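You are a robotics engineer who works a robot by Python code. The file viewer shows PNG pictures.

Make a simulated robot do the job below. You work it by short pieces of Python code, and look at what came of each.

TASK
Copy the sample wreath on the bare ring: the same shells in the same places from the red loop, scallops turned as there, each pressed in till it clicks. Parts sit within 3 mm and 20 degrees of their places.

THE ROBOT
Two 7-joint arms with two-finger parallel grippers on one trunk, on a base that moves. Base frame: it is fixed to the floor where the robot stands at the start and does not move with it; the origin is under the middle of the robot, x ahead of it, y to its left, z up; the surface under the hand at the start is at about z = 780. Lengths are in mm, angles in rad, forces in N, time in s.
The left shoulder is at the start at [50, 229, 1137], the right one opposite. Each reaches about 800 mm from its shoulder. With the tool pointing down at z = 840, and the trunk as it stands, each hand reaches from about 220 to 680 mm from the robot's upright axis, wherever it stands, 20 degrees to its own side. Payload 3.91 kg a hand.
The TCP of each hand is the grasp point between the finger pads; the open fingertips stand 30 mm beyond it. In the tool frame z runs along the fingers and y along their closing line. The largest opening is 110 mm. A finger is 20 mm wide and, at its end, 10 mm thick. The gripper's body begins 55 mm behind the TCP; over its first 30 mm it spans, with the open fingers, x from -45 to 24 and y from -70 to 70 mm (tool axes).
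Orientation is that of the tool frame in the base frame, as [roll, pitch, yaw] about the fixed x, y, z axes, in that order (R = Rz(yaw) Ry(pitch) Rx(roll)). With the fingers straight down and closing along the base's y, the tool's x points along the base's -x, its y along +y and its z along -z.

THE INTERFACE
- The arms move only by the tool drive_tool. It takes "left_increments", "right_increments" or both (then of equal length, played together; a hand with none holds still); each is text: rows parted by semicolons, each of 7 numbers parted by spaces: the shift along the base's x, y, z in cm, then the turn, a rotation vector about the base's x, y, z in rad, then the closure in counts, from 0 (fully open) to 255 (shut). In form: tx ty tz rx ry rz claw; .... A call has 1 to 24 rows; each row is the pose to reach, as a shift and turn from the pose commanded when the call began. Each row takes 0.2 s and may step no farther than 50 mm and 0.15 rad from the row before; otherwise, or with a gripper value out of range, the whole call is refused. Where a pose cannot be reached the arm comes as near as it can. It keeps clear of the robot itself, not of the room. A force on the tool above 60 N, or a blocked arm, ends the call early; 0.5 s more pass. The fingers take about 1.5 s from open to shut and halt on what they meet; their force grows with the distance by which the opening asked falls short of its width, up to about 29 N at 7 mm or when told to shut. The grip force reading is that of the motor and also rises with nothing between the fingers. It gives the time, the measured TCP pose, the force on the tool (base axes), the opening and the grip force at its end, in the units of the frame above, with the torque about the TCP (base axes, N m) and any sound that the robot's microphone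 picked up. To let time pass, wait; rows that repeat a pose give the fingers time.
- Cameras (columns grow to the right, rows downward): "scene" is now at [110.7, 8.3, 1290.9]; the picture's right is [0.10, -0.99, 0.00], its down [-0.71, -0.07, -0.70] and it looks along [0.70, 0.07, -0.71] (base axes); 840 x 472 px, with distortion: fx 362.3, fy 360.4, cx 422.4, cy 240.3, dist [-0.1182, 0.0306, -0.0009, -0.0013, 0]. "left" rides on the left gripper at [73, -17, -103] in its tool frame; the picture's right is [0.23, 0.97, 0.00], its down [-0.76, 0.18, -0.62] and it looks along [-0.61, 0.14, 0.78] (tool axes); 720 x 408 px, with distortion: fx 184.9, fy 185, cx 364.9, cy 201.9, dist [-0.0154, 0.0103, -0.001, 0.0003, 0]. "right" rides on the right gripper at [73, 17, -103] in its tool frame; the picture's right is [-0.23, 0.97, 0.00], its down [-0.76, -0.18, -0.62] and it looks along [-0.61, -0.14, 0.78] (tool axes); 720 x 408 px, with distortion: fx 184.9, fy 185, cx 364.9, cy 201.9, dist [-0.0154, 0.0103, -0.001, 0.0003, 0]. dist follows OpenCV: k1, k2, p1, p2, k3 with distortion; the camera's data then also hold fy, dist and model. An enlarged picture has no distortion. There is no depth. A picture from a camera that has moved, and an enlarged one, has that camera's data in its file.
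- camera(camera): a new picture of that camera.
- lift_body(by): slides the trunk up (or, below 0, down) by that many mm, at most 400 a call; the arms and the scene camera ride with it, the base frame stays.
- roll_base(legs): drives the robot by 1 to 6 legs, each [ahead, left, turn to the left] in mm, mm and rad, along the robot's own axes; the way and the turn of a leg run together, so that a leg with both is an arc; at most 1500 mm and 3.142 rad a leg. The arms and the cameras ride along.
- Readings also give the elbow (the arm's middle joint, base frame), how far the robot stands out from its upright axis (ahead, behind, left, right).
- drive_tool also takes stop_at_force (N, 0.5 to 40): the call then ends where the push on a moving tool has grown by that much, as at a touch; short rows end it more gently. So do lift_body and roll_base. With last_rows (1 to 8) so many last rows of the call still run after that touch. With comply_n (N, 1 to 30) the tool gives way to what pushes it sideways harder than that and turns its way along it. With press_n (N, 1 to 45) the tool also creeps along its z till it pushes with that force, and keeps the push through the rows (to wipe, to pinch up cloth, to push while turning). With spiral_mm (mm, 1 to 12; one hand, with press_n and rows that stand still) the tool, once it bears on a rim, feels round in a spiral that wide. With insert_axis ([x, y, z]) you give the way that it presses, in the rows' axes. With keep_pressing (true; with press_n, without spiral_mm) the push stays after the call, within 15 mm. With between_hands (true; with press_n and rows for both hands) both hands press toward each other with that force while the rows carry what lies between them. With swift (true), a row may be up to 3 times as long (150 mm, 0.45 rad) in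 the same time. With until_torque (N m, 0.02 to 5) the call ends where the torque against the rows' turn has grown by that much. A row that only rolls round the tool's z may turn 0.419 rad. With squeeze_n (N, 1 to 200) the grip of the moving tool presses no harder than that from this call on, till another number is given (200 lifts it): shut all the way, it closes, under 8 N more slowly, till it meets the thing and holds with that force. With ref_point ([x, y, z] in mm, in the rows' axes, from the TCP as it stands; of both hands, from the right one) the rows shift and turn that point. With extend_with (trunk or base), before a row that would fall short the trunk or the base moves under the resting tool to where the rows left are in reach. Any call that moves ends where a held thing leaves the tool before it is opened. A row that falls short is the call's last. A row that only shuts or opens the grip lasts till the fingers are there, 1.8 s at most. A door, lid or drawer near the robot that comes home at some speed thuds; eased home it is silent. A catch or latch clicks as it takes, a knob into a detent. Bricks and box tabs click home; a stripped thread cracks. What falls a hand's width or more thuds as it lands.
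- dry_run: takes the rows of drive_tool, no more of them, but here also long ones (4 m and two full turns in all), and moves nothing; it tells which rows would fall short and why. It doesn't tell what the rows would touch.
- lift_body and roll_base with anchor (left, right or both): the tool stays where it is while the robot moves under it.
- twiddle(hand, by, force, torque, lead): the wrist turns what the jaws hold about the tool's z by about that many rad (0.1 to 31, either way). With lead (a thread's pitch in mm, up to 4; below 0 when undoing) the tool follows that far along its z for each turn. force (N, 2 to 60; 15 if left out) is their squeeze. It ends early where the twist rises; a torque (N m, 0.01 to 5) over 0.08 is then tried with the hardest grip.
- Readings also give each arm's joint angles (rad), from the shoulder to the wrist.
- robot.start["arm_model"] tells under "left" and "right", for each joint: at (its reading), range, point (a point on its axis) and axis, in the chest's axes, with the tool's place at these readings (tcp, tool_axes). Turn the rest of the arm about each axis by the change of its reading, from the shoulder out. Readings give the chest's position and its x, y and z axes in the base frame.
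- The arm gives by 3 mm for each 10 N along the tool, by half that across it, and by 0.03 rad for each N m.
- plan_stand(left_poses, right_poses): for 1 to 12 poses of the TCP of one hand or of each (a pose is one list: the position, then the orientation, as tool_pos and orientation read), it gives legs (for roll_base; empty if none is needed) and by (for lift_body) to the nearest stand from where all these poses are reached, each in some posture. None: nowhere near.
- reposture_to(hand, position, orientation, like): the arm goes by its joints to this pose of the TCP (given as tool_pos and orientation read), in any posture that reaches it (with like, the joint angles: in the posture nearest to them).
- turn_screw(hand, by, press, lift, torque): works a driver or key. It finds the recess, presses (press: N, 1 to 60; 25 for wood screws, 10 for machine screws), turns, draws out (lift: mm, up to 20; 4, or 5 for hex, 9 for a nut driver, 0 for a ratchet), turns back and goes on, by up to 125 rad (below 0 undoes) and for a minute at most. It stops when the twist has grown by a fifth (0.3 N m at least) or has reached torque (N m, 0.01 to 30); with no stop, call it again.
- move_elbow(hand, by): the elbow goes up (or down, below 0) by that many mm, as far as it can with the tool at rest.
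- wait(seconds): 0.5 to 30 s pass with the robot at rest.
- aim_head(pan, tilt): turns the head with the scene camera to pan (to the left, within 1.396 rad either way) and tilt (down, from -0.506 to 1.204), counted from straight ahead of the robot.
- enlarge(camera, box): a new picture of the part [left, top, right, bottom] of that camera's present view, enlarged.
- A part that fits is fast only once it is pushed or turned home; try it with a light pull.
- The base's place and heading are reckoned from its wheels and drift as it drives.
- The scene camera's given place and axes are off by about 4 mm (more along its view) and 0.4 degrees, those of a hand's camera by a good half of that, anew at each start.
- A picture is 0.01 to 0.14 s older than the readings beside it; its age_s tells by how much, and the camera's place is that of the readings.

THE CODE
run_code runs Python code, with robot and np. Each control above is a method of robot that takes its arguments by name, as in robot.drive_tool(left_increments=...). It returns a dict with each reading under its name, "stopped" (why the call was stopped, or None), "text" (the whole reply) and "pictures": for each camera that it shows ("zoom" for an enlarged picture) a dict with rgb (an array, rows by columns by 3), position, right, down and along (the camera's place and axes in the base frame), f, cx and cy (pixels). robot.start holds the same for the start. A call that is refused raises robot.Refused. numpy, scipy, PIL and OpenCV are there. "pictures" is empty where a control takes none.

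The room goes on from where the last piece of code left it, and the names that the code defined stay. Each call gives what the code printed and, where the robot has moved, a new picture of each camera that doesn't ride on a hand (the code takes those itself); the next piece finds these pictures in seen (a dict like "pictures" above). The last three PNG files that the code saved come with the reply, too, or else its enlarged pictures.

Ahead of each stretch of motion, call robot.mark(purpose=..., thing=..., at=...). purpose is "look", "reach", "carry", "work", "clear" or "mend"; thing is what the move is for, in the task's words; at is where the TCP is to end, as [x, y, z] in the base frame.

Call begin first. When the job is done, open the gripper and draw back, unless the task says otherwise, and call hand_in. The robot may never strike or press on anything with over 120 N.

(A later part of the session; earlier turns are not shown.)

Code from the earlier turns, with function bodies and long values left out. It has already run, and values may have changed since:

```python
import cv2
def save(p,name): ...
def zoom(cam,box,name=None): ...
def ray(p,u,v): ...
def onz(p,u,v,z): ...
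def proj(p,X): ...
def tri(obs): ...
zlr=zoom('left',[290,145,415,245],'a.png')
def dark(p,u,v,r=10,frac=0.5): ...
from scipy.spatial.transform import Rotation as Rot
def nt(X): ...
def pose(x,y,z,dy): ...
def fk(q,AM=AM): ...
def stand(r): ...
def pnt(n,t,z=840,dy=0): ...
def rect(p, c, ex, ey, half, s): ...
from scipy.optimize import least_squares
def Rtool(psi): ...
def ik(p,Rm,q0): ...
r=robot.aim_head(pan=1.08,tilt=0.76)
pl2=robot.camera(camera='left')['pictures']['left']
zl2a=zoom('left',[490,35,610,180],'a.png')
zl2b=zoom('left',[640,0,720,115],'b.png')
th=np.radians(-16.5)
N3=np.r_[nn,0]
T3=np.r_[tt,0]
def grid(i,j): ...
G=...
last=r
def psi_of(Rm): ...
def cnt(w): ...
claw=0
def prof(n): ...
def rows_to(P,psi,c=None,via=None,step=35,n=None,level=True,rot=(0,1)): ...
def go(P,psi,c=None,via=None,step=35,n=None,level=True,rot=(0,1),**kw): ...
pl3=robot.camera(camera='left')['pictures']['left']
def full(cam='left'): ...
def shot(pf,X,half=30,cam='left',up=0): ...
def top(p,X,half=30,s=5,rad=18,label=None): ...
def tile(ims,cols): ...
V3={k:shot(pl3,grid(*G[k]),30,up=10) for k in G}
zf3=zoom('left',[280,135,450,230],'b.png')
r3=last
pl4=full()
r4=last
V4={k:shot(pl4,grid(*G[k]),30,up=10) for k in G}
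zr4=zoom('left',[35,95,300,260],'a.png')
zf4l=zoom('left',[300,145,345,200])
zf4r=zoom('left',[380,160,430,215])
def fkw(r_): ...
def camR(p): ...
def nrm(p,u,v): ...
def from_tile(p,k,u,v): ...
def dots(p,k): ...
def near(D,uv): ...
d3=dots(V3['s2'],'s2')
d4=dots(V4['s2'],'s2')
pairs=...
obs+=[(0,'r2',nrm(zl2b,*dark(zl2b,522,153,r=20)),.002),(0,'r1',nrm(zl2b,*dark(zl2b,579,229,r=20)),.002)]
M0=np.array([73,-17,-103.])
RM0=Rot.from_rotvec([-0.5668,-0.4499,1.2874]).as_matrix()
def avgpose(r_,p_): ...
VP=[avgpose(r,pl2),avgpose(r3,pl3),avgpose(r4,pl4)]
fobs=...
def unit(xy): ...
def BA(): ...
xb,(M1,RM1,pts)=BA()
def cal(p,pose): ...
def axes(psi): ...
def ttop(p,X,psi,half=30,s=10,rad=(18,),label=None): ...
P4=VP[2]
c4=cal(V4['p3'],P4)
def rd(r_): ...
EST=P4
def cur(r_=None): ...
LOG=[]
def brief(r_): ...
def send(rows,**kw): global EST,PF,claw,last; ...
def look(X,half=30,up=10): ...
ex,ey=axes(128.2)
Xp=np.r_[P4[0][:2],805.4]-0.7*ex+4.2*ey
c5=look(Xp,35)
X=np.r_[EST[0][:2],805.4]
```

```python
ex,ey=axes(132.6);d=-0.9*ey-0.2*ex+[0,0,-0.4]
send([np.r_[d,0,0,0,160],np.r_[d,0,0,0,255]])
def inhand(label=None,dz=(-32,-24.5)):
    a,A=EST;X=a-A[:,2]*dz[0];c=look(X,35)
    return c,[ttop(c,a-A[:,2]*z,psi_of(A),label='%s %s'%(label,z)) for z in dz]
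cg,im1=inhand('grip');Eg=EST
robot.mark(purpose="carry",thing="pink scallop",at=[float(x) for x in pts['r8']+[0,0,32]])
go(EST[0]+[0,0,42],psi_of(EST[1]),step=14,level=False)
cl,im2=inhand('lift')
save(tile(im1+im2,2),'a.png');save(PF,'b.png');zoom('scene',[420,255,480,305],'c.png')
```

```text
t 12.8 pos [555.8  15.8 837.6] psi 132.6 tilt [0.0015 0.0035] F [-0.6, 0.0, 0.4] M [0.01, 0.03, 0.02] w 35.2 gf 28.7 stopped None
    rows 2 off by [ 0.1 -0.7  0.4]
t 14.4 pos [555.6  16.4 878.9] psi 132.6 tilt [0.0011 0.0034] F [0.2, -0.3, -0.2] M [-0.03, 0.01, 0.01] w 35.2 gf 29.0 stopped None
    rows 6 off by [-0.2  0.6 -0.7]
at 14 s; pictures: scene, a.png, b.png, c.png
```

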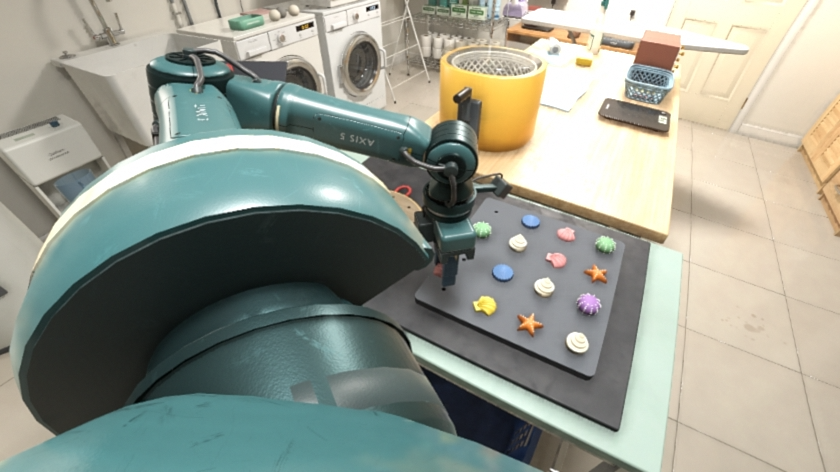

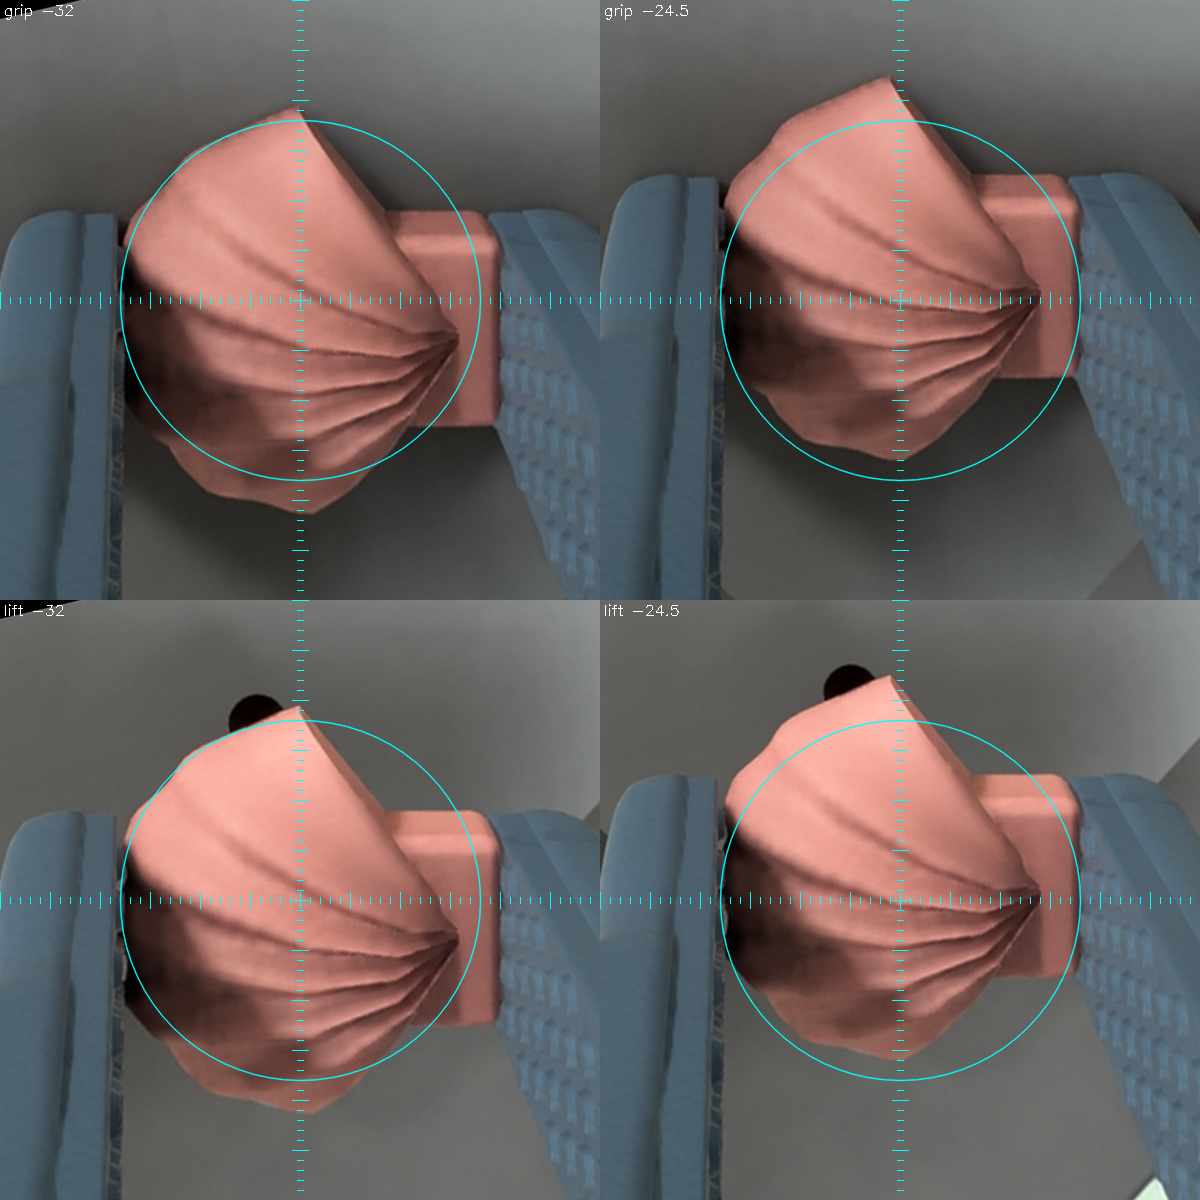

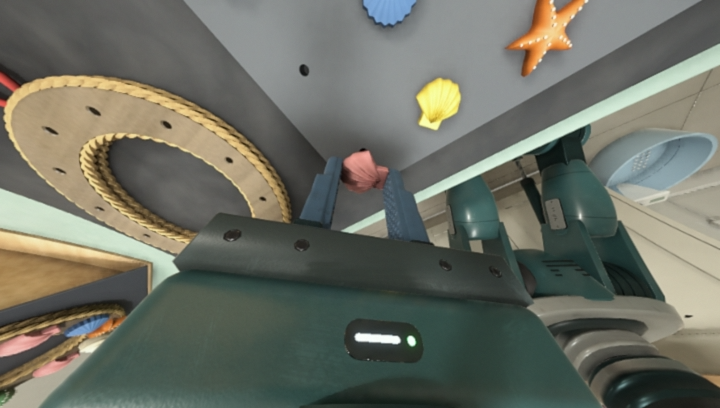

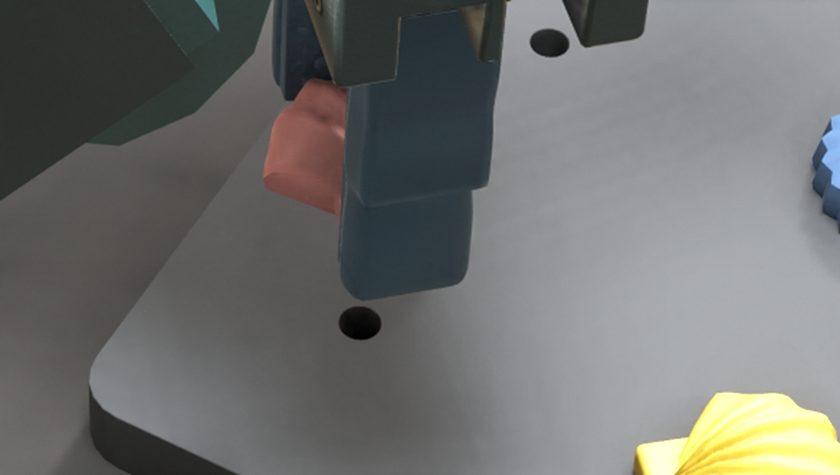

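```python
def holepos(c,X,frac=.45,r=38):
    im=dict(rgb=rect(c,X,-T3,N3,12,5));u,v=dark(im,60,60,r=r,frac=frac)
    return X-T3*(u-60)/5+N3*(60-v)/5
def ring_obs(ks,show='a.png'):
    out={};ims=[]
    for k in ks:
        X=pts['r%d'%k];c=look(X,14,0)
        if c is None: continue
        try: Y=holepos(c,X)
        except Exception as e: continue
        out[k]=(c,Y);print(k,'dn,dt',np.round([(Y-X)@N3,(Y-X)@T3],2));ims.append(top(c,X,12,10,rad=4.5,label=k))
    if ims and show: save(tile(ims,4),show)
    return out
c=look(pts['h1'],14,0);Y=holepos(c,pts['h1']);print('h1',Y-pts['h1'])
VP.append(EST);obs.append((3,'h1',nrm(c,*proj(c,Y)[0]),.0007))
go(pts['r8']+[0,0,85],90.3,via=[EST[0]+[3,15,16]])
ro=ring_obs(range(12));save(PF,'b.png')
print(last['left_joint angles'],last['left_elbow'],last['chest position'])
```

```text
h1 [-0.45962077  0.04639134  0.        ]
t 17.5 pos [661.6 304.5 896. ] psi 90.1 tilt [-0.0009 -0.001 ] F [-0.5, -0.5, -1.3] M [0.04, -0.02, -0.02] w 35.2 gf 29.5 stopped None
    rows 12 off by [0.7 2.1 1.6]
6 dn,dt [-0.05 -1.65]
7 dn,dt [ 0.11 -1.85]
8 dn,dt [-0.03 -1.91]
9 dn,dt [ 0.21 -2.11]
10 dn,dt [ 0.11 -2.19]
11 dn,dt [-0.36 -1.93]
[1.358, 2.131, -1.667, 1.604, -1.463, 1.293, -1.564] [376.7, 368.7, 1167.4] [68.3, -37.3, 1137.7]
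at 17 s; pictures: scene, a.png, b.png
```

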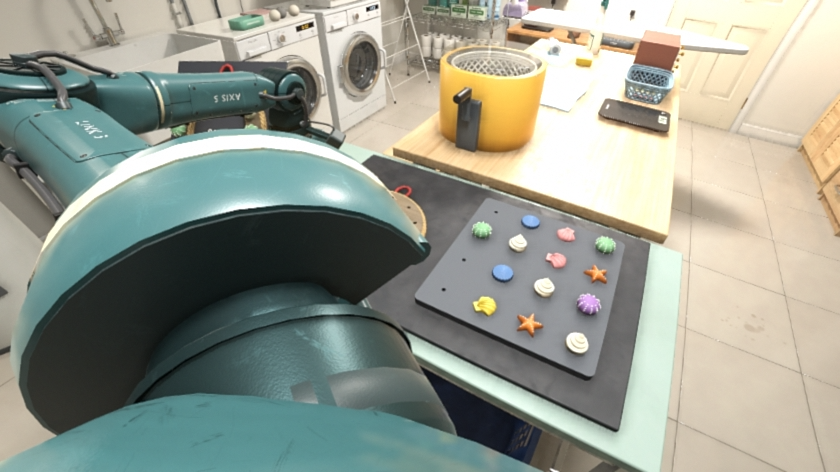

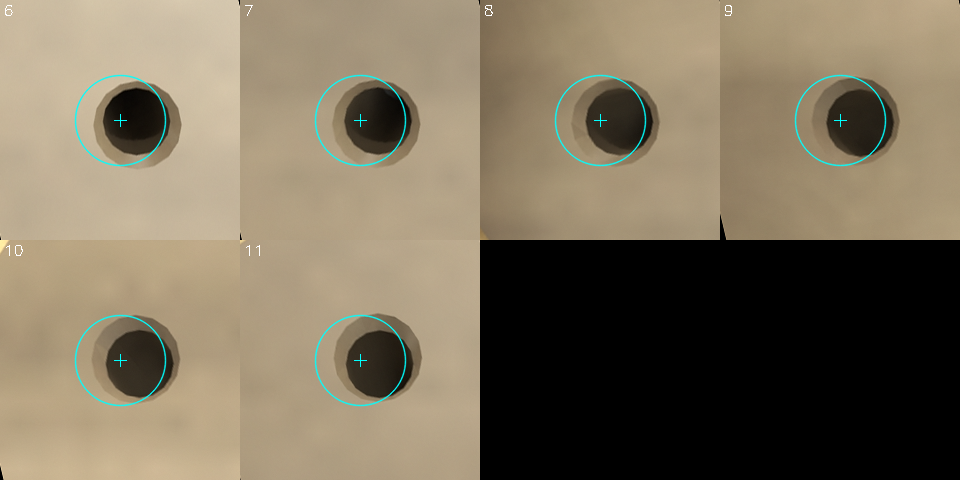

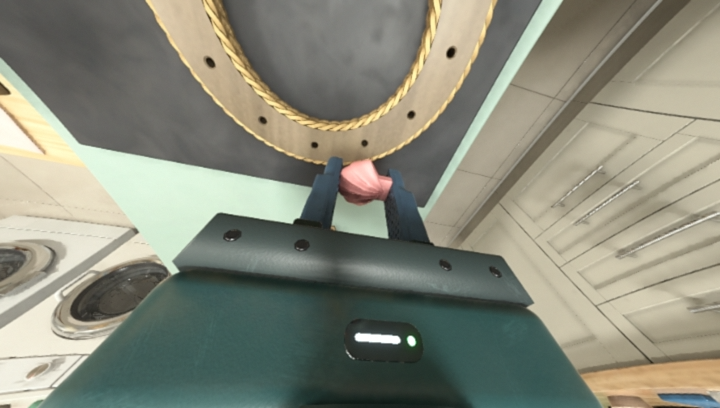

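```python
def add_view(ro,ks=None):
    VP.append(EST)
    for k,(c,Y) in ro.items():
        if ks is None or k in ks: obs.append((len(VP)-1,'r%d'%k,nrm(c,*proj(c,Y)[0]),.0008))
add_view(ro)
xb,(M1n,RM1n,pts)=BA()
print(np.round(xb[14:14+6*len(VP)].reshape(-1,6),4))
M1,RM1=M1n,RM1n;PF=cal(PF,EST)
ro=ring_obs([7,8,9],None)
Y=ro[8][1];ex,ey=axes(90.3);tg=Y-0.5*ex
print(Y,tg)
go(np.r_[tg[:2],Y[2]+1+32+20],90.3,step=14)
ro=ring_obs([6,7,9,10]);save(PF,'b.png')
```

```text
chi2 13.976205227938097 113
[  0.655    0.6258   1.4141  -0.002    0.002   -0.0016   9.474    0.7158 684.1561 202.9764 810.536   99.9447  -0.2847 805.5368]
[0.5652 0.3085 0.6156 0.0017 0.0023 0.0016 0.1416 0.1785 0.4739 0.6785 0.971  0.3351 0.0019 1.4038]
[[-0.0341  0.0215  0.0113  0.0001  0.      0.0001]
 [-0.3234  0.3119  0.0967  0.0003  0.0003  0.0002]
 [ 0.0957 -0.2569 -0.1517 -0.0003  0.0003 -0.0001]
 [ 0.2121 -0.0675  0.0229 -0.     -0.0001 -0.    ]
 [ 0.0497 -0.0089  0.0208 -0.0001 -0.0003  0.0003]]
7 dn,dt [-0.11 -0.04]
8 dn,dt [-0.14 -0.12]
9 dn,dt [ 0.18 -0.05]
[660.33296292 300.00712227 810.53604248] [660.47245847 300.48726911 810.53604248]
t 18.6 pos [661.4 298.1 863.7] psi 90.5 tilt [-0.0016 -0.0006] F [0.5, 0.0, -0.7] M [0.0, -0.01, -0.04] w 35.2 gf 29.6 stopped None
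    rows 4 off by [ 1.  -2.4  0.2]
6 dn,dt [-0.2  -0.68]
7 dn,dt [-0.18 -0.56]
9 dn,dt [ 0.58 -0.11]
10 dn,dt [ 0.62 -0.4 ]
at 19 s; pictures: scene, a.png, b.png
```

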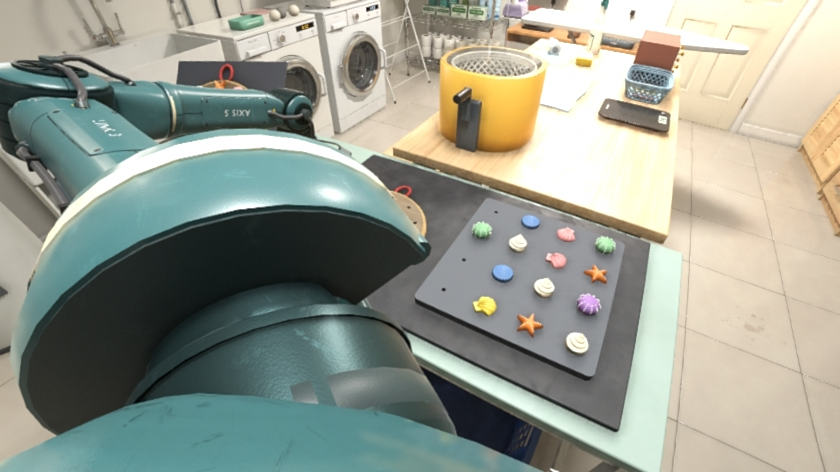

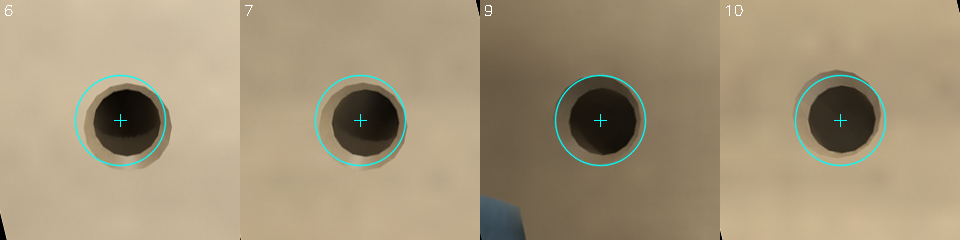

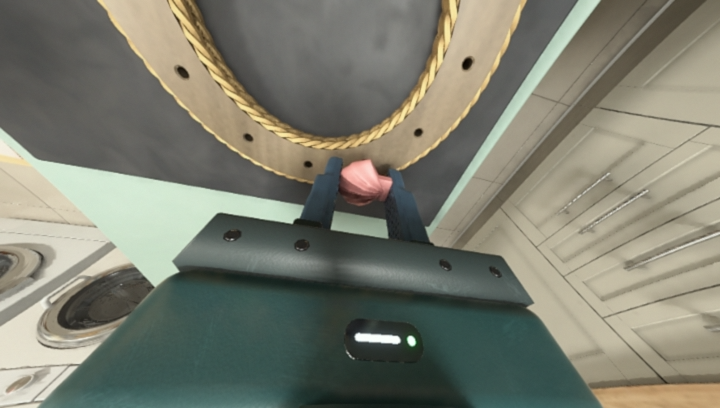

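```python
add_view(ro)
off=(ro[7][1]-pts['r7']+ro[9][1]-pts['r9'])/2
tg=pts['r8']+off-0.5*ex;d=tg-EST[0];print(d)
rows=[np.r_[d[:2]*f,-z,0,0,0,255] for f,z in ((.6,1),(1,2.5),(1,4.5),(1,7),(1,9.5),(1,12),(1,14.5),(1,17),(1,19),(1,21))]
send(rows,stop_at_force=4)
ro=ring_obs([6,7,9,10],None)
c_,im=inhand('in');save(tile(im,2),'a.png')
```

```text
[ -0.68002232   2.05973021 -53.17708771]
t 21.0 pos [659.1 300.1 842.4] psi 90.6 tilt [-0.0009 -0.0019] F [-0.3, 0.6, 0.0] M [0.0, 0.0, 0.01] w 35.2 gf 28.7 stopped None
    rows 10 off by [-1.6 -0.1 -0.3]
6 dn,dt [-0.1 -0.7]
7 dn,dt [-0.14 -0.62]
9 dn,dt [0.66 0.12]
10 dn,dt [ 0.72 -0.37]
at 21 s; pictures: scene, a.png
```

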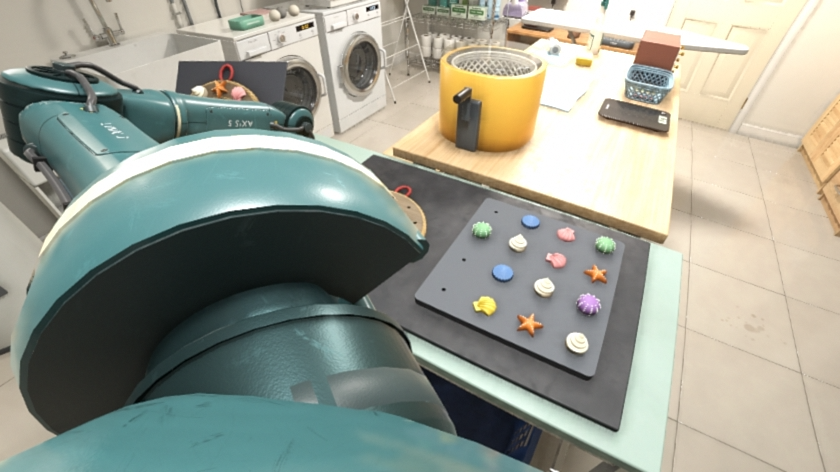

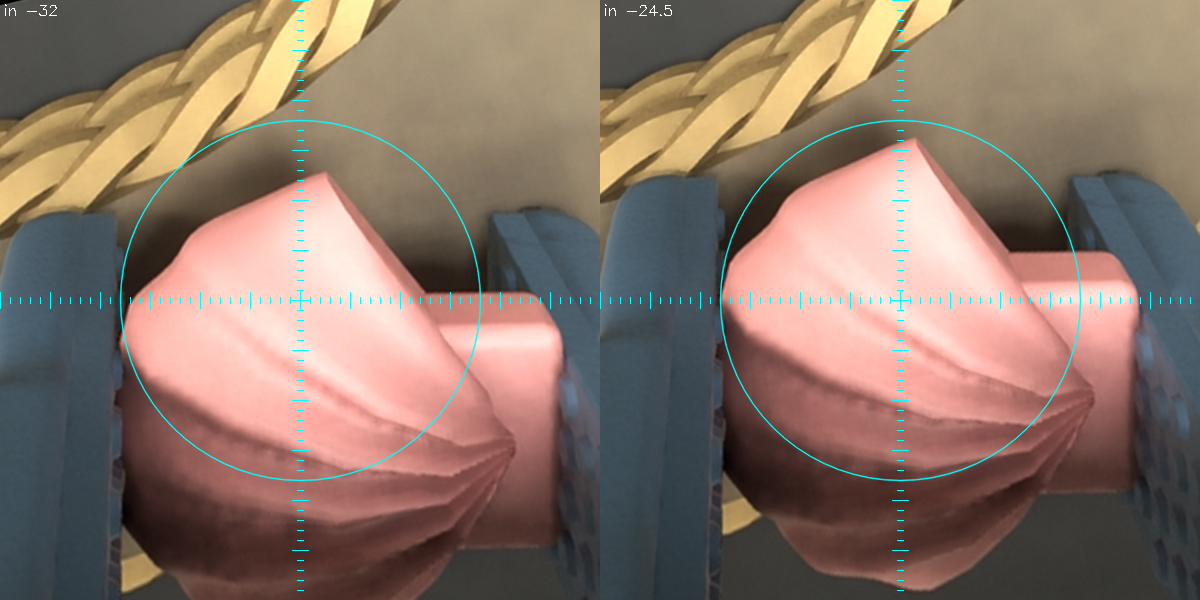

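```python
save(full(),'a.png')
zn=cal(zoom('left',[325,145,405,215]),EST)
save(np.vstack([cl['rgb'],zn['rgb']]),'b.png')
for rows,kw,r_,E in LOG[-4:]:
    print(np.round(np.array(rows),2));print(r_['text'])
```

```text
[[  0.     0.     2.68   0.     0.     0.   255.  ]
 [  0.     0.     9.83   0.     0.     0.   255.  ]
 [  0.     0.    21.     0.     0.     0.   255.  ]
 [  0.     0.    32.17   0.     0.     0.   255.  ]
 [  0.     0.    39.32   0.     0.     0.   255.  ]
 [  0.     0.    42.     0.     0.     0.   255.  ]]
time_s: 14.4
left_tool_pos: [554.5, 16.7, 878.8]
left_orientation: [-3.14, 0.002, -1.115]
left_wrist_force: [0.2, -0.3, -0.2]
left_moment: [-0.03, 0.01, 0.01]
left_grip_width: 35.2
left_finger_force: 29.0
left_joint angles: [1.299, 1.7, -1.578, 2.258, -1.724, 1.339, 0.302]
left_elbow: [491.1, 298.9, 1141.5]
right_tool_pos: [216.9, -489.2, 1142.7]
right_orientation: [-3.141, 0.002, 2.299]
right_wrist_force: [0.1, -0.1, -0.6]
right_moment: [0.02, 0.02, 0.02]
right_grip_width: 110.2
right_finger_force: 0.2
right_joint angles: [1.806, 0.71, -1.251, 1.688, -1.314, 2.011, -2.075]
right_elbow: [-48.6, -528.2, 1198.7]
left joints allow a turn about the tool's z of: [3.316, -2.618]
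trunk travel left (down, up): [-357.0, 146.0]
robot x, y, heading: [68.6, -35.8, -0.842]
stands out: [483.0, 295.0, 600.0, 487.0]
chest position: [68.5, -37.0, 1136.2]
chest axes: [[0.6665, -0.7455, 0.0], [0.7455, 0.6665, 0.0], [0.0, 0.0, 1.0]]
head pan, tilt: [1.08, 0.759]
[[  1.03   5.17   5.51  -0.     0.    -0.02 255.  ]
 [  5.88  22.05  14.68  -0.     0.    -0.07 255.  ]
 [ 16.89  51.79  15.9   -0.     0.    -0.14 255.  ]
 [ 28.11  81.52  15.88  -0.     0.    -0.22 255.  ]
 [ 39.33 111.24  15.82  -0.     0.    -0.29 255.  ]
 [ 50.55 140.96  15.77  -0.     0.    -0.37 255.  ]
 [ 61.77 170.68  15.71  -0.     0.    -0.45 255.  ]
 [ 72.98 200.4   15.66  -0.     0.    -0.52 255.  ]
 [ 84.2  230.12  15.61  -0.     0.    -0.6  255.  ]
 [ 95.42 259.85  15.55  -0.     0.    -0.67 255.  ]
 [102.6  278.87  15.52  -0.     0.    -0.72 255.  ]
 [105.3  286.    15.5   -0.     0.    -0.74 255.  ]]
time_s: 17.5
left_tool_pos: [661.6, 305.2, 895.5]
left_orientation: [3.141, -0.001, -1.857]
left_wrist_force: [-0.5, -0.5, -1.3]
left_moment: [0.04, -0.02, -0.02]
left_grip_width: 35.2
left_finger_force: 29.5
left_joint angles: [1.358, 2.131, -1.667, 1.604, -1.463, 1.293, -1.564]
left_elbow: [376.7, 368.7, 1167.4]
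right_tool_pos: [217.1, -489.1, 1142.7]
right_orientation: [-3.141, 0.002, 2.299]
right_wrist_force: [0.5, 0.3, 0.8]
right_moment: [0.02, -0.02, 0.03]
right_grip_width: 110.2
right_finger_force: 0.0
right_joint angles: [1.805, 0.712, -1.251, 1.689, -1.316, 2.009, -2.075]
right_elbow: [-51.7, -527.3, 1197.2]
left joints allow a turn about the tool's z of: [1.396, -4.538]
trunk travel left (down, up): [-357.0, 146.0]
robot x, y, heading: [68.6, -35.8, -0.842]
stands out: [483.0, 295.0, 719.0, 487.0]
chest position: [68.3, -37.3, 1137.7]
chest axes: [[0.6665, -0.7455, 0.0], [0.7455, 0.6665, 0.0], [0.0, 0.0, 1.0]]
head pan, tilt: [1.08, 0.759]
[[ -0.16  -0.54  -4.42   0.    -0.     0.   255.  ]
 [ -0.58  -2.   -16.22   0.    -0.     0.   255.  ]
 [ -1.01  -3.45 -28.02   0.    -0.     0.   255.  ]
 [ -1.16  -3.99 -32.44   0.    -0.     0.   255.  ]]
time_s: 18.6
left_tool_pos: [660.9, 297.4, 864.5]
left_orientation: [3.142, -0.002, -1.85]
left_wrist_force: [0.5, 0.0, -0.7]
left_moment: [0.0, -0.01, -0.04]
left_grip_width: 35.2
left_finger_force: 29.6
left_joint angles: [1.358, 2.094, -1.766, 1.593, -1.464, 1.192, -1.539]
left_elbow: [389.2, 364.2, 1164.1]
right_tool_pos: [217.0, -489.2, 1142.6]
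right_orientation: [-3.141, 0.002, 2.299]
right_wrist_force: [-0.1, 0.1, 0.3]
right_moment: [0.0, 0.03, 0.05]
right_grip_width: 110.2
right_finger_force: 0.0
right_joint angles: [1.805, 0.712, -1.251, 1.689, -1.316, 2.009, -2.075]
right_elbow: [-51.7, -527.3, 1197.2]
left joints allow a turn about the tool's z of: [1.396, -4.538]
trunk travel left (down, up): [-357.0, 146.0]
robot x, y, heading: [68.6, -35.8, -0.842]
stands out: [483.0, 295.0, 716.0, 487.0]
chest position: [68.3, -37.3, 1137.7]
chest axes: [[0.6665, -0.7455, 0.0], [0.7455, 0.6665, 0.0], [0.0, 0.0, 1.0]]
head pan, tilt: [1.079, 0.759]
[[ -0.41   1.24  -1.     0.     0.     0.   255.  ]
 [ -0.68   2.06  -2.5    0.     0.     0.   255.  ]
 [ -0.68   2.06  -4.5    0.     0.     0.   255.  ]
 [ -0.68   2.06  -7.     0.     0.     0.   255.  ]
 [ -0.68   2.06  -9.5    0.     0.     0.   255.  ]
 [ -0.68   2.06 -12.     0.     0.     0.   255.  ]
 [ -0.68   2.06 -14.5    0.     0.     0.   255.  ]
 [ -0.68   2.06 -17.     0.     0.     0.   255.  ]
 [ -0.68   2.06 -19.     0.     0.     0.   255.  ]
 [ -0.68   2.06 -21.     0.     0.     0.   255.  ]]
time_s: 21.0
left_tool_pos: [658.8, 299.7, 841.9]
left_orientation: [3.142, -0.002, -1.85]
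left_wrist_force: [-0.3, 0.6, 0.0]
left_moment: [0.0, 0.0, 0.01]
left_grip_width: 35.2
left_finger_force: 28.7
left_joint angles: [1.386, 2.079, -1.843, 1.578, -1.473, 1.138, -1.543]
left_elbow: [393.6, 363.5, 1156.8]
right_tool_pos: [217.0, -489.1, 1142.6]
right_orientation: [-3.141, 0.002, 2.299]
right_wrist_force: [0.0, 0.4, -1.3]
right_moment: [-0.04, 0.01, 0.01]
right_grip_width: 110.2
right_finger_force: 0.1
right_joint angles: [1.805, 0.71, -1.251, 1.689, -1.316, 2.011, -2.075]
right_elbow: [-49.5, -529.6, 1203.3]
left joints allow a turn about the tool's z of: [1.396, -4.538]
trunk travel left (down, up): [-357.0, 146.0]
robot x, y, heading: [68.6, -35.8, -0.842]
stands out: [483.0, 295.0, 715.0, 487.0]
chest position: [68.2, -37.3, 1137.5]
chest axes: [[0.6665, -0.7455, 0.0], [0.7455, 0.6665, 0.0], [0.0, 0.0, 1.0]]
head pan, tilt: [1.08, 0.759]
at 21 s; pictures: a.png, b.png
```

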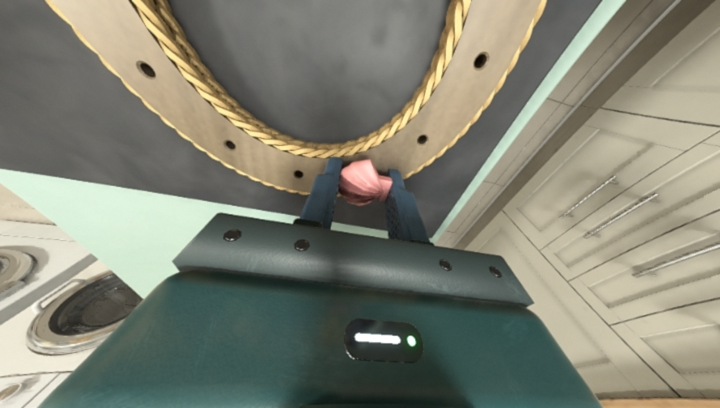

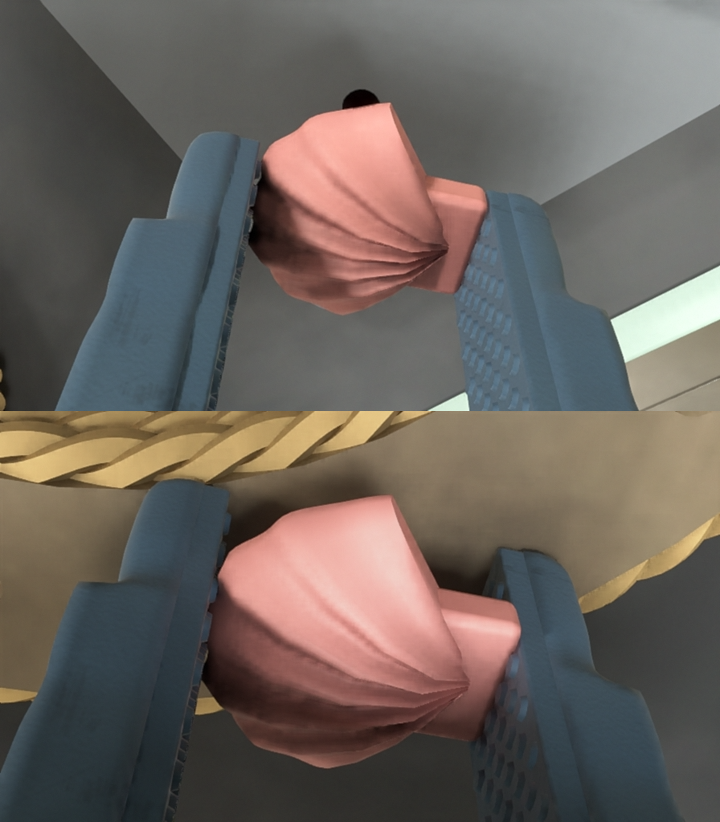

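```python
def toolpic(c):
    q=dict(c);q['position']=M1.copy();q['right'],q['down'],q['along']=RM1.T;return q
def timg(c,z=32,half=34,s=10,ctr=(0,0)): return rect(toolpic(c),[ctr[0],ctr[1],z],[0,1,0],[1,0,0],half,s)
A_=timg(cl);B_=timg(zn)
fa=dict(A=(339,146),B=(499,379),F=(353,553),G=(426,251),H=(452,465),C=(537,464))
fb=dict(A=(366,212),B=(556,483),F=(376,690),G=(468,333),H=(500,588),C=(596,587))
ims=[]
for c,f in ((cl,fa),(zn,fb)):
    for k,(u,v) in f.items():
        im=timg(c,half=2.5,s=40,ctr=((340-v)/10,(u-340)/10)).copy()
        im=np.clip(im*(230/im.max()),0,255).astype(np.uint8)
        cv2.drawMarker(im,(100,100),(0,255,255),cv2.MARKER_CROSS,12,1);cv2.putText(im,k,(3,15),0,.5,(255,255,255),1);ims.append(im)
save(tile(ims,6),'a.png')
```

```text
at 21 s; pictures: a.png
```

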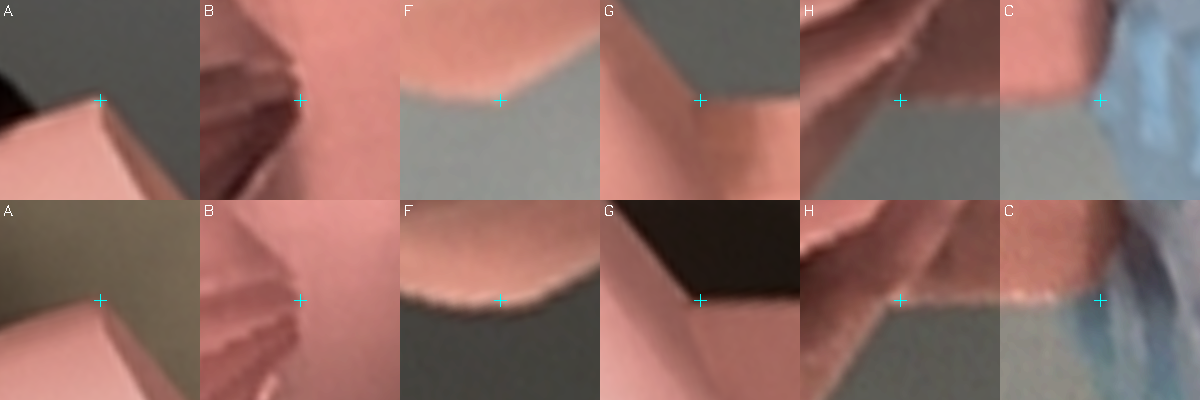

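```python
fa=dict(A=(339,144.5),B=(499.7,378),F=(353,553.2),G=(425.8,250.5),H=(450.3,466.5),C=(537,465.2))
fb=dict(A=(366,211.5),B=(556.5,485.5),F=(377,693),G=(466,333),H=(497.8,589.2),C=(595,588.2))
def t3(uv,z):
    X=np.array([(340-uv[1])/10,(uv[0]-340)/10,32.]);return M1+(X-M1)*(z-M1[2])/(32-M1[2])
def t2(X):
    Y=M1+(X-M1)*(32-M1[2])/(X[2]-M1[2]);return np.array([340+Y[1]*10,340-Y[0]*10])
zz=dict(A=32,B=24.7,F=25,G=32,H=25.2,C=25.2);sg=dict(A=(1,1),B=(1,3),F=(8,1.5),G=(3,1),H=(4,1),C=(2,1))
o=np.array([0.5,0,32.])
Xa={k:t3(fa[k],zz[k])-o for k in fa};print({k:np.round(v,1) for k,v in Xa.items()})
def f(x): return np.r_[np.concatenate([(t2(o+x[:3]+Rot.from_rotvec(x[3:]).apply(Xa[k]))-fb[k])/sg[k] for k in fa]),x[1]/.1,x[3]/.01,x[5]/.01]
s=least_squares(f,[0,0,-15,0,0,0]);print(np.round(s.x,3),np.round(np.sqrt(np.diag(np.linalg.inv(s.jac.T@s.jac))),3),np.round(s.fun,1))
ro=ring_obs([7,9],None);hole=pts['r8']+(ro[7][1]-pts['r7']+ro[9][1]-pts['r9'])/2
print('hole in tool',EST[1].T@(hole-EST[0]))
for Lp in (0,8,12,15): print(Lp,np.round(o+s.x[:3]+Rot.from_rotvec(s.x[3:]).apply([0,0,Lp]),2))
slip=s.x
```

```text
{'A': array([19. , -0.1,  0. ]), 'B': array([-0.1, 14.2, -7.3]), 'F': array([-16.8,   0.4,  -7. ]), 'G': array([8.5, 8.6, 0. ]), 'H': array([-8.8,  9.6, -6.8]), 'C': array([-8.6, 17.9, -6.8])}
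[  1.781   0.029 -18.37    0.01    0.009   0.001] [0.283 0.091 0.404 0.007 0.013 0.004] [-0.1 -0.5 -1.   0.7  0.8 -0.9  0.   0.1 -0.1  0.9  1.6 -0.2  0.3  1.   0.1]
7 dn,dt [-0.14 -0.61]
9 dn,dt [0.66 0.1 ]
hole in tool [-0.18621077 -1.58036585 31.88686277]
0 [ 2.28  0.03 13.63]
8 [ 2.35 -0.05 21.63]
12 [ 2.39 -0.09 25.63]
15 [ 2.42 -0.12 28.63]
at 21 s; pictures: 135_zoom.png, 136_zoom.png
```

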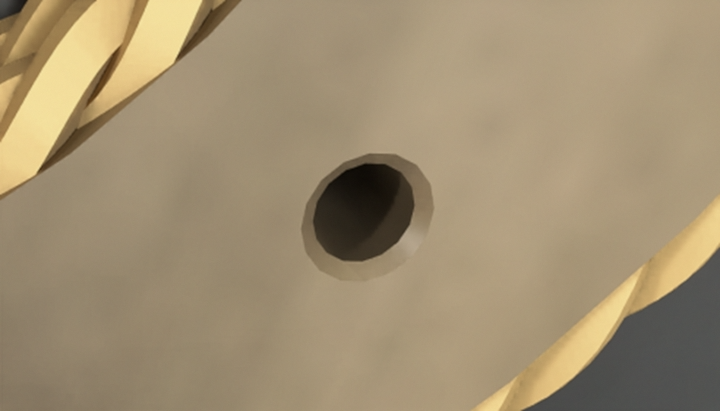

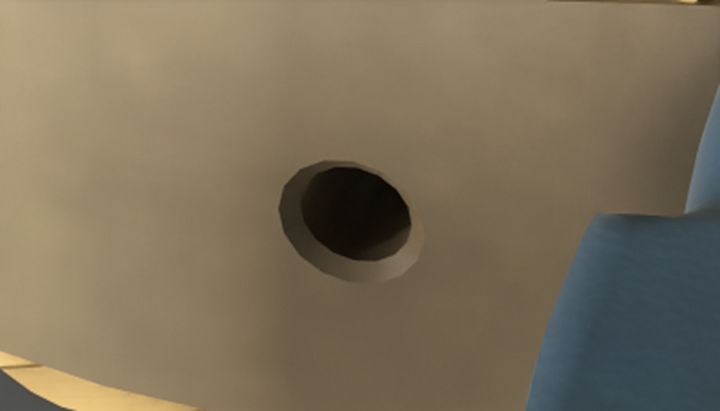

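```python
Xh=np.array([556.6,16.5,805.5]);ttp=ttop(cl,Xh,132.6,half=8,s=30,rad=(3.8,));save(ttp,'a.png')
def hole_tool(k,ks):
    ro=ring_obs(ks,None);h=pts['r%d'%k]+np.mean([ro[j][1]-pts['r%d'%j] for j in ro],0)
    t=EST[1].T@(h-EST[0]);print('hole in tool',np.round(t,2));return t
robot.mark(purpose="mend",thing="pink scallop",at=[float(x) for x in pts['r8']+[0,2,32]])
peg=np.array([2.3,-0.2]);t=hole_tool(8,[7,9]);d=EST[1]@np.r_[t[:2]-peg,0];d[2]=0.3;print(d)
send([np.r_[d*f,0,0,0,255] for f in (.35,.7,1)])
t=hole_tool(8,[7,9]);print('err',t[:2]-peg)
```

```text
7 dn,dt [-0.15 -0.6 ]
9 dn,dt [0.66 0.12]
hole in tool [-0.2  -1.58 31.89]
[2.0071763  2.02182832 0.3       ]
t 22.0 pos [662.5 302.8 842.3] psi 90.5 tilt [-0.0014 -0.0011] F [-0.1, 0.7, -0.9] M [0.01, -0.02, 0.0] w 35.2 gf 28.8 stopped None
    rows 3 off by [ 1.4  0.7 -0.4]
7 dn,dt [-0.27 -0.34]
9 dn,dt [0.44 0.1 ]
hole in tool [ 3.23  1.06 31.78]
err [0.93105654 1.25809108]
at 22 s; pictures: scene, a.png
```

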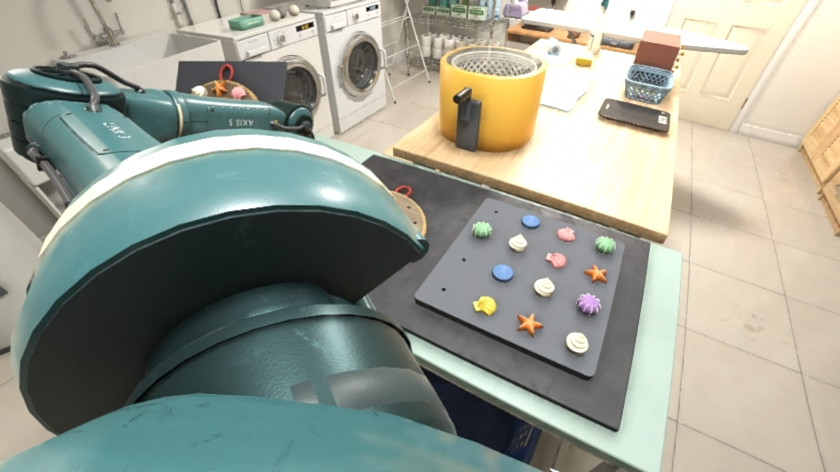

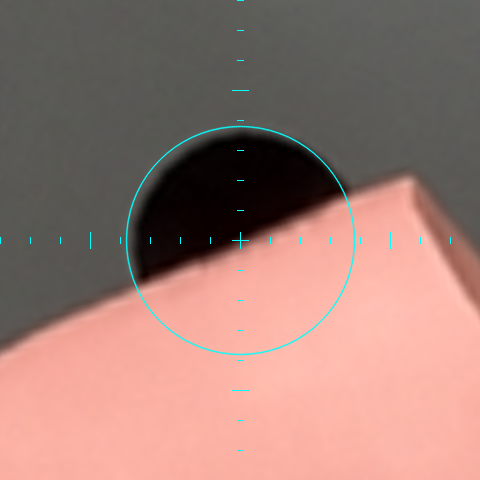

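```python
peg=np.array([2.25,0.]);d=EST[1]@np.r_[t[:2]-peg,0]*0.55;d[2]=0;print(d)
send([np.r_[d*f,0,0,0,255] for f in (.5,1)])
t=hole_tool(8,[7,9]);print('err',t[:2]-peg)
c_,im=inhand('in');save(tile(im,2),'a.png')
```

```text
[-0.70812322 -0.35829218  0.        ]
t 22.6 pos [661.7 303.3 842.5] psi 90.5 tilt [-0.0016 -0.0013] F [-0.6, 0.0, 0.3] M [0.04, 0.01, 0.0] w 35.2 gf 29.5 stopped None
    rows 2 off by [-0.1  0.9  0.2]
7 dn,dt [ 0.01 -0.43]
9 dn,dt [0.82 0.11]
hole in tool [ 3.58 -0.19 31.97]
err [ 1.32739794 -0.19492958]
at 23 s; pictures: scene, a.png
```

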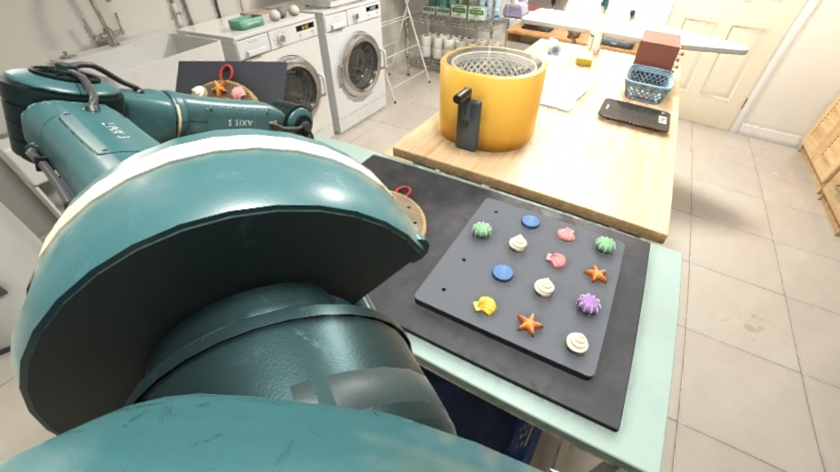

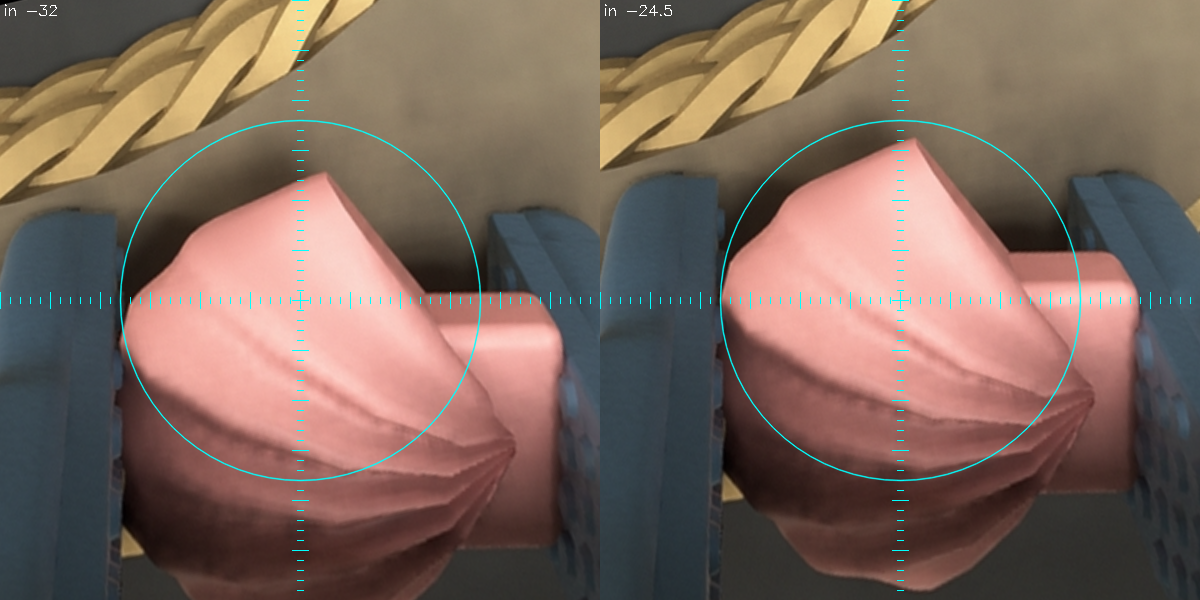

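```python
ro=ring_obs([6,7,9,10],None);add_view(ro)
# the scallop's own corners, seen from the hover and from grip height before it was touched
Eh=LOG[0][3];VP.append(Eh);iv=len(VP)-1
def from_ttop(c,X,psi,u,v):
    ex,ey=axes(psi);return nrm(c,*proj(c,X+ey*(u-300)/10+ex*(300-v)/10)[0])
X5=np.r_[Eh[0][:2],805.4];X4=np.r_[P4[0][:2],805.4]
obs+=[(iv,'up',from_ttop(c5,X5,psi_of(Eh[1]),449,346),.0015),(iv,'pA',from_ttop(c5,X5,psi_of(Eh[1]),292,113),.001),(2,'pA',from_ttop(c4,X4,128.2,331,124),.001)]
xb,(M1,RM1,pts)=BA();PF=cal(PF,EST);print(pts['pA'],pts['up'])
print(np.round(xb[14:14+6*len(VP)].reshape(-1,6),4))
def ring_shift(ks):
    ro=ring_obs(ks,None);A=np.zeros((3,3));b=np.zeros(3)
    for k,(c,Y) in ro.items():
        d=Y-c['position'];d/=np.linalg.norm(d);M=(np.eye(3)-np.outer(d,d))/.15**2;A+=M;b+=M@(Y-pts['r%d'%k])
    return np.linalg.solve(A+np.diag([.1,.1,1/.6**2]),b)
def hole_tool(k,ks):
    sft=ring_shift(ks);t=EST[1].T@(pts['r%d'%k]+sft-EST[0]);print('shift',np.round(sft,2),'hole in tool',np.round(t,2));return t
t=hole_tool(8,[6,7,9,10])
e=xb[14+6*iv:][:3];print('tray in tool at grip',Eh[0][2]+e[2]-xb[13],'umbo',Eh[0][2]+e[2]-pts['up'][2])
save(PF,'a.png')
```

```text
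6 dn,dt [-0.03 -0.51]
7 dn,dt [ 0.02 -0.44]
9 dn,dt [0.83 0.14]
10 dn,dt [ 0.82 -0.3 ]
chi2 26.130262936744057 143
[  0.4961   0.7522   1.3018  -0.0014   0.0034  -0.001    9.4746   0.7154 684.0756 202.4248 811.2037  99.8713  -0.2859 805.761 ]
[0.5201 0.2709 0.5988 0.0015 0.0021 0.0013 0.1388 0.1733 0.3169 0.4768 0.8301 0.274  0.0014 1.3106]
[564.1681484   -0.35963216 804.72538546] [543.54038678  10.10109608 812.98899911]
[[ 0.0016 -0.0176  0.0301  0.0001 -0.0001 -0.    ]
 [-0.3469  0.5204  0.2612  0.0006  0.0002  0.    ]
 [-0.0499 -0.3167  0.1233 -0.      0.0002 -0.0003]
 [ 0.1204 -0.0561  0.0094 -0.     -0.0001 -0.    ]
 [ 0.1047 -0.4227  0.4162 -0.0003 -0.0003 -0.0001]
 [ 0.026   0.2434 -0.3789 -0.0001  0.      0.0002]
 [-0.1967  0.1147 -0.3165 -0.0004  0.0001  0.0003]
 [ 0.3409 -0.0654 -0.1448  0.     -0.0001  0.0001]]
6 dn,dt [ 0.08 -0.01]
7 dn,dt [ 0.05 -0.1 ]
9 dn,dt [0.47 0.34]
10 dn,dt [ 0.33 -0.03]
shift [ 0.21 -0.12  0.31] hole in tool [ 4.03 -0.23 30.99]
tray in tool at grip 31.719116381386698 umbo 24.491125808100264
at 23 s; pictures: a.png
```

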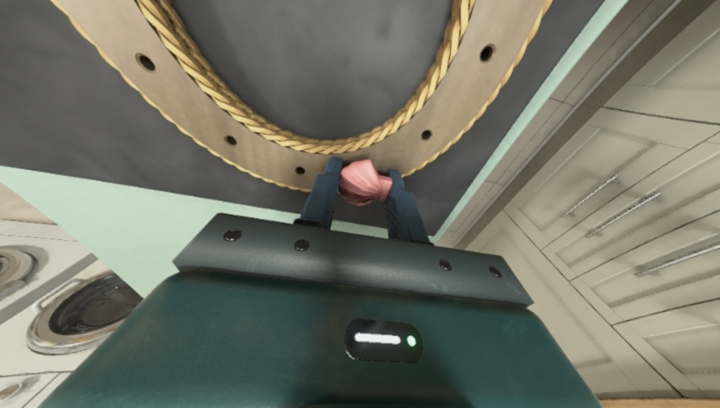

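```python
peg=np.array([2.35,0.05]);d=EST[1]@np.r_[t[:2]-peg,0]*0.65;d[2]=0.15;print(d)
send([np.r_[d*f,0,0,0,255] for f in (.5,1)])
t=hole_tool(8,[6,7,9,10]);print('err',t[:2]-peg)
c_,im=inhand('in');save(tile(im,2),'a.png')
```

```text
[-0.12833871 -1.10210577  0.15      ]
t 23.4 pos [661.4 301.6 842.8] psi 90.6 tilt [-0.0017 -0.001 ] F [-0.2, 0.2, 0.5] M [-0.03, 0.03, 0.03] w 35.2 gf 28.6 stopped None
    rows 2 off by [-0.2 -0.7  0.2]
6 dn,dt [0.17 0.32]
7 dn,dt [0.11 0.39]
9 dn,dt [0.74 0.99]
10 dn,dt [0.71 0.69]
shift [0.52 0.24 0.62] hole in tool [ 1.8  -0.26 30.99]
err [-0.54666109 -0.30546398]
at 23 s; pictures: scene, a.png
```

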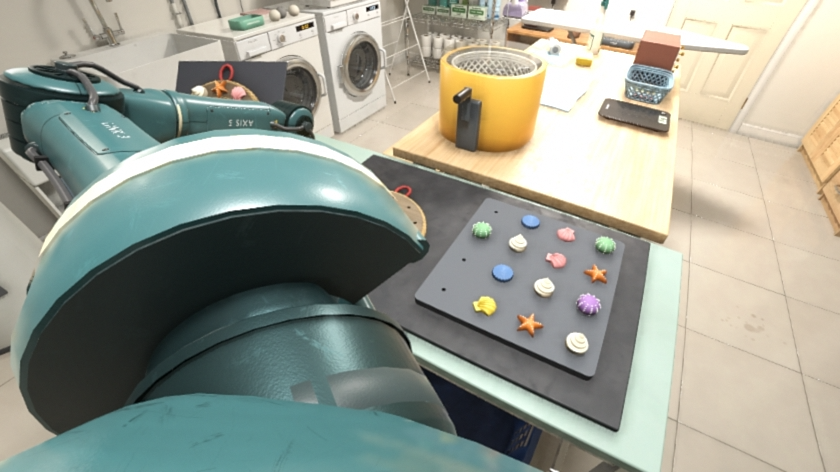

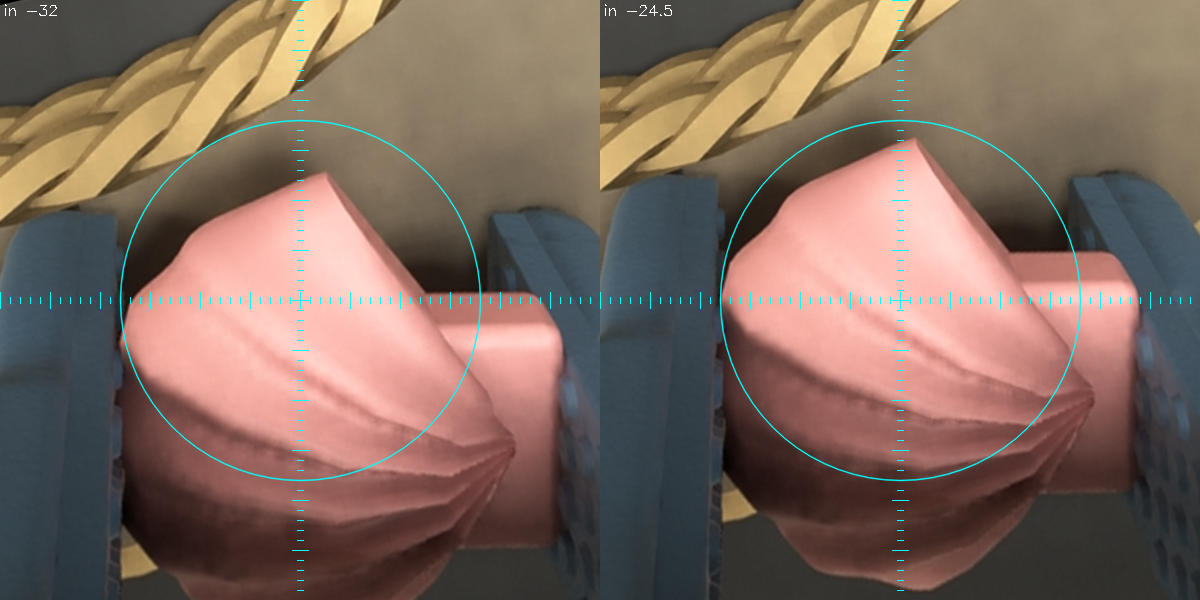

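```python
send([np.r_[0,0,0,0,0,0,cnt(38.6)]])
t=hole_tool(8,[6,7,9,10])
c_,im=inhand('drop',dz=(-30,-22.5));save(tile(im,2),'a.png');zoom('left',[325,140,405,210],'b.png')
```

```text
t 24.0 pos [661.4 301.6 842.8] psi 90.6 tilt [-0.0015 -0.0004] F [-0.7, -0.2, -0.2] M [0.02, 0.03, -0.02] w 38.3 gf 0.1 stopped None
    rows 1 off by [0. 0. 0.]
6 dn,dt [0.17 0.48]
7 dn,dt [0.08 0.52]
9 dn,dt [0.68 1.12]
10 dn,dt [0.61 0.75]
shift [0.52 0.39 0.55] hole in tool [ 1.72 -0.21 31.06]
at 24 s; pictures: scene, a.png, b.png
```

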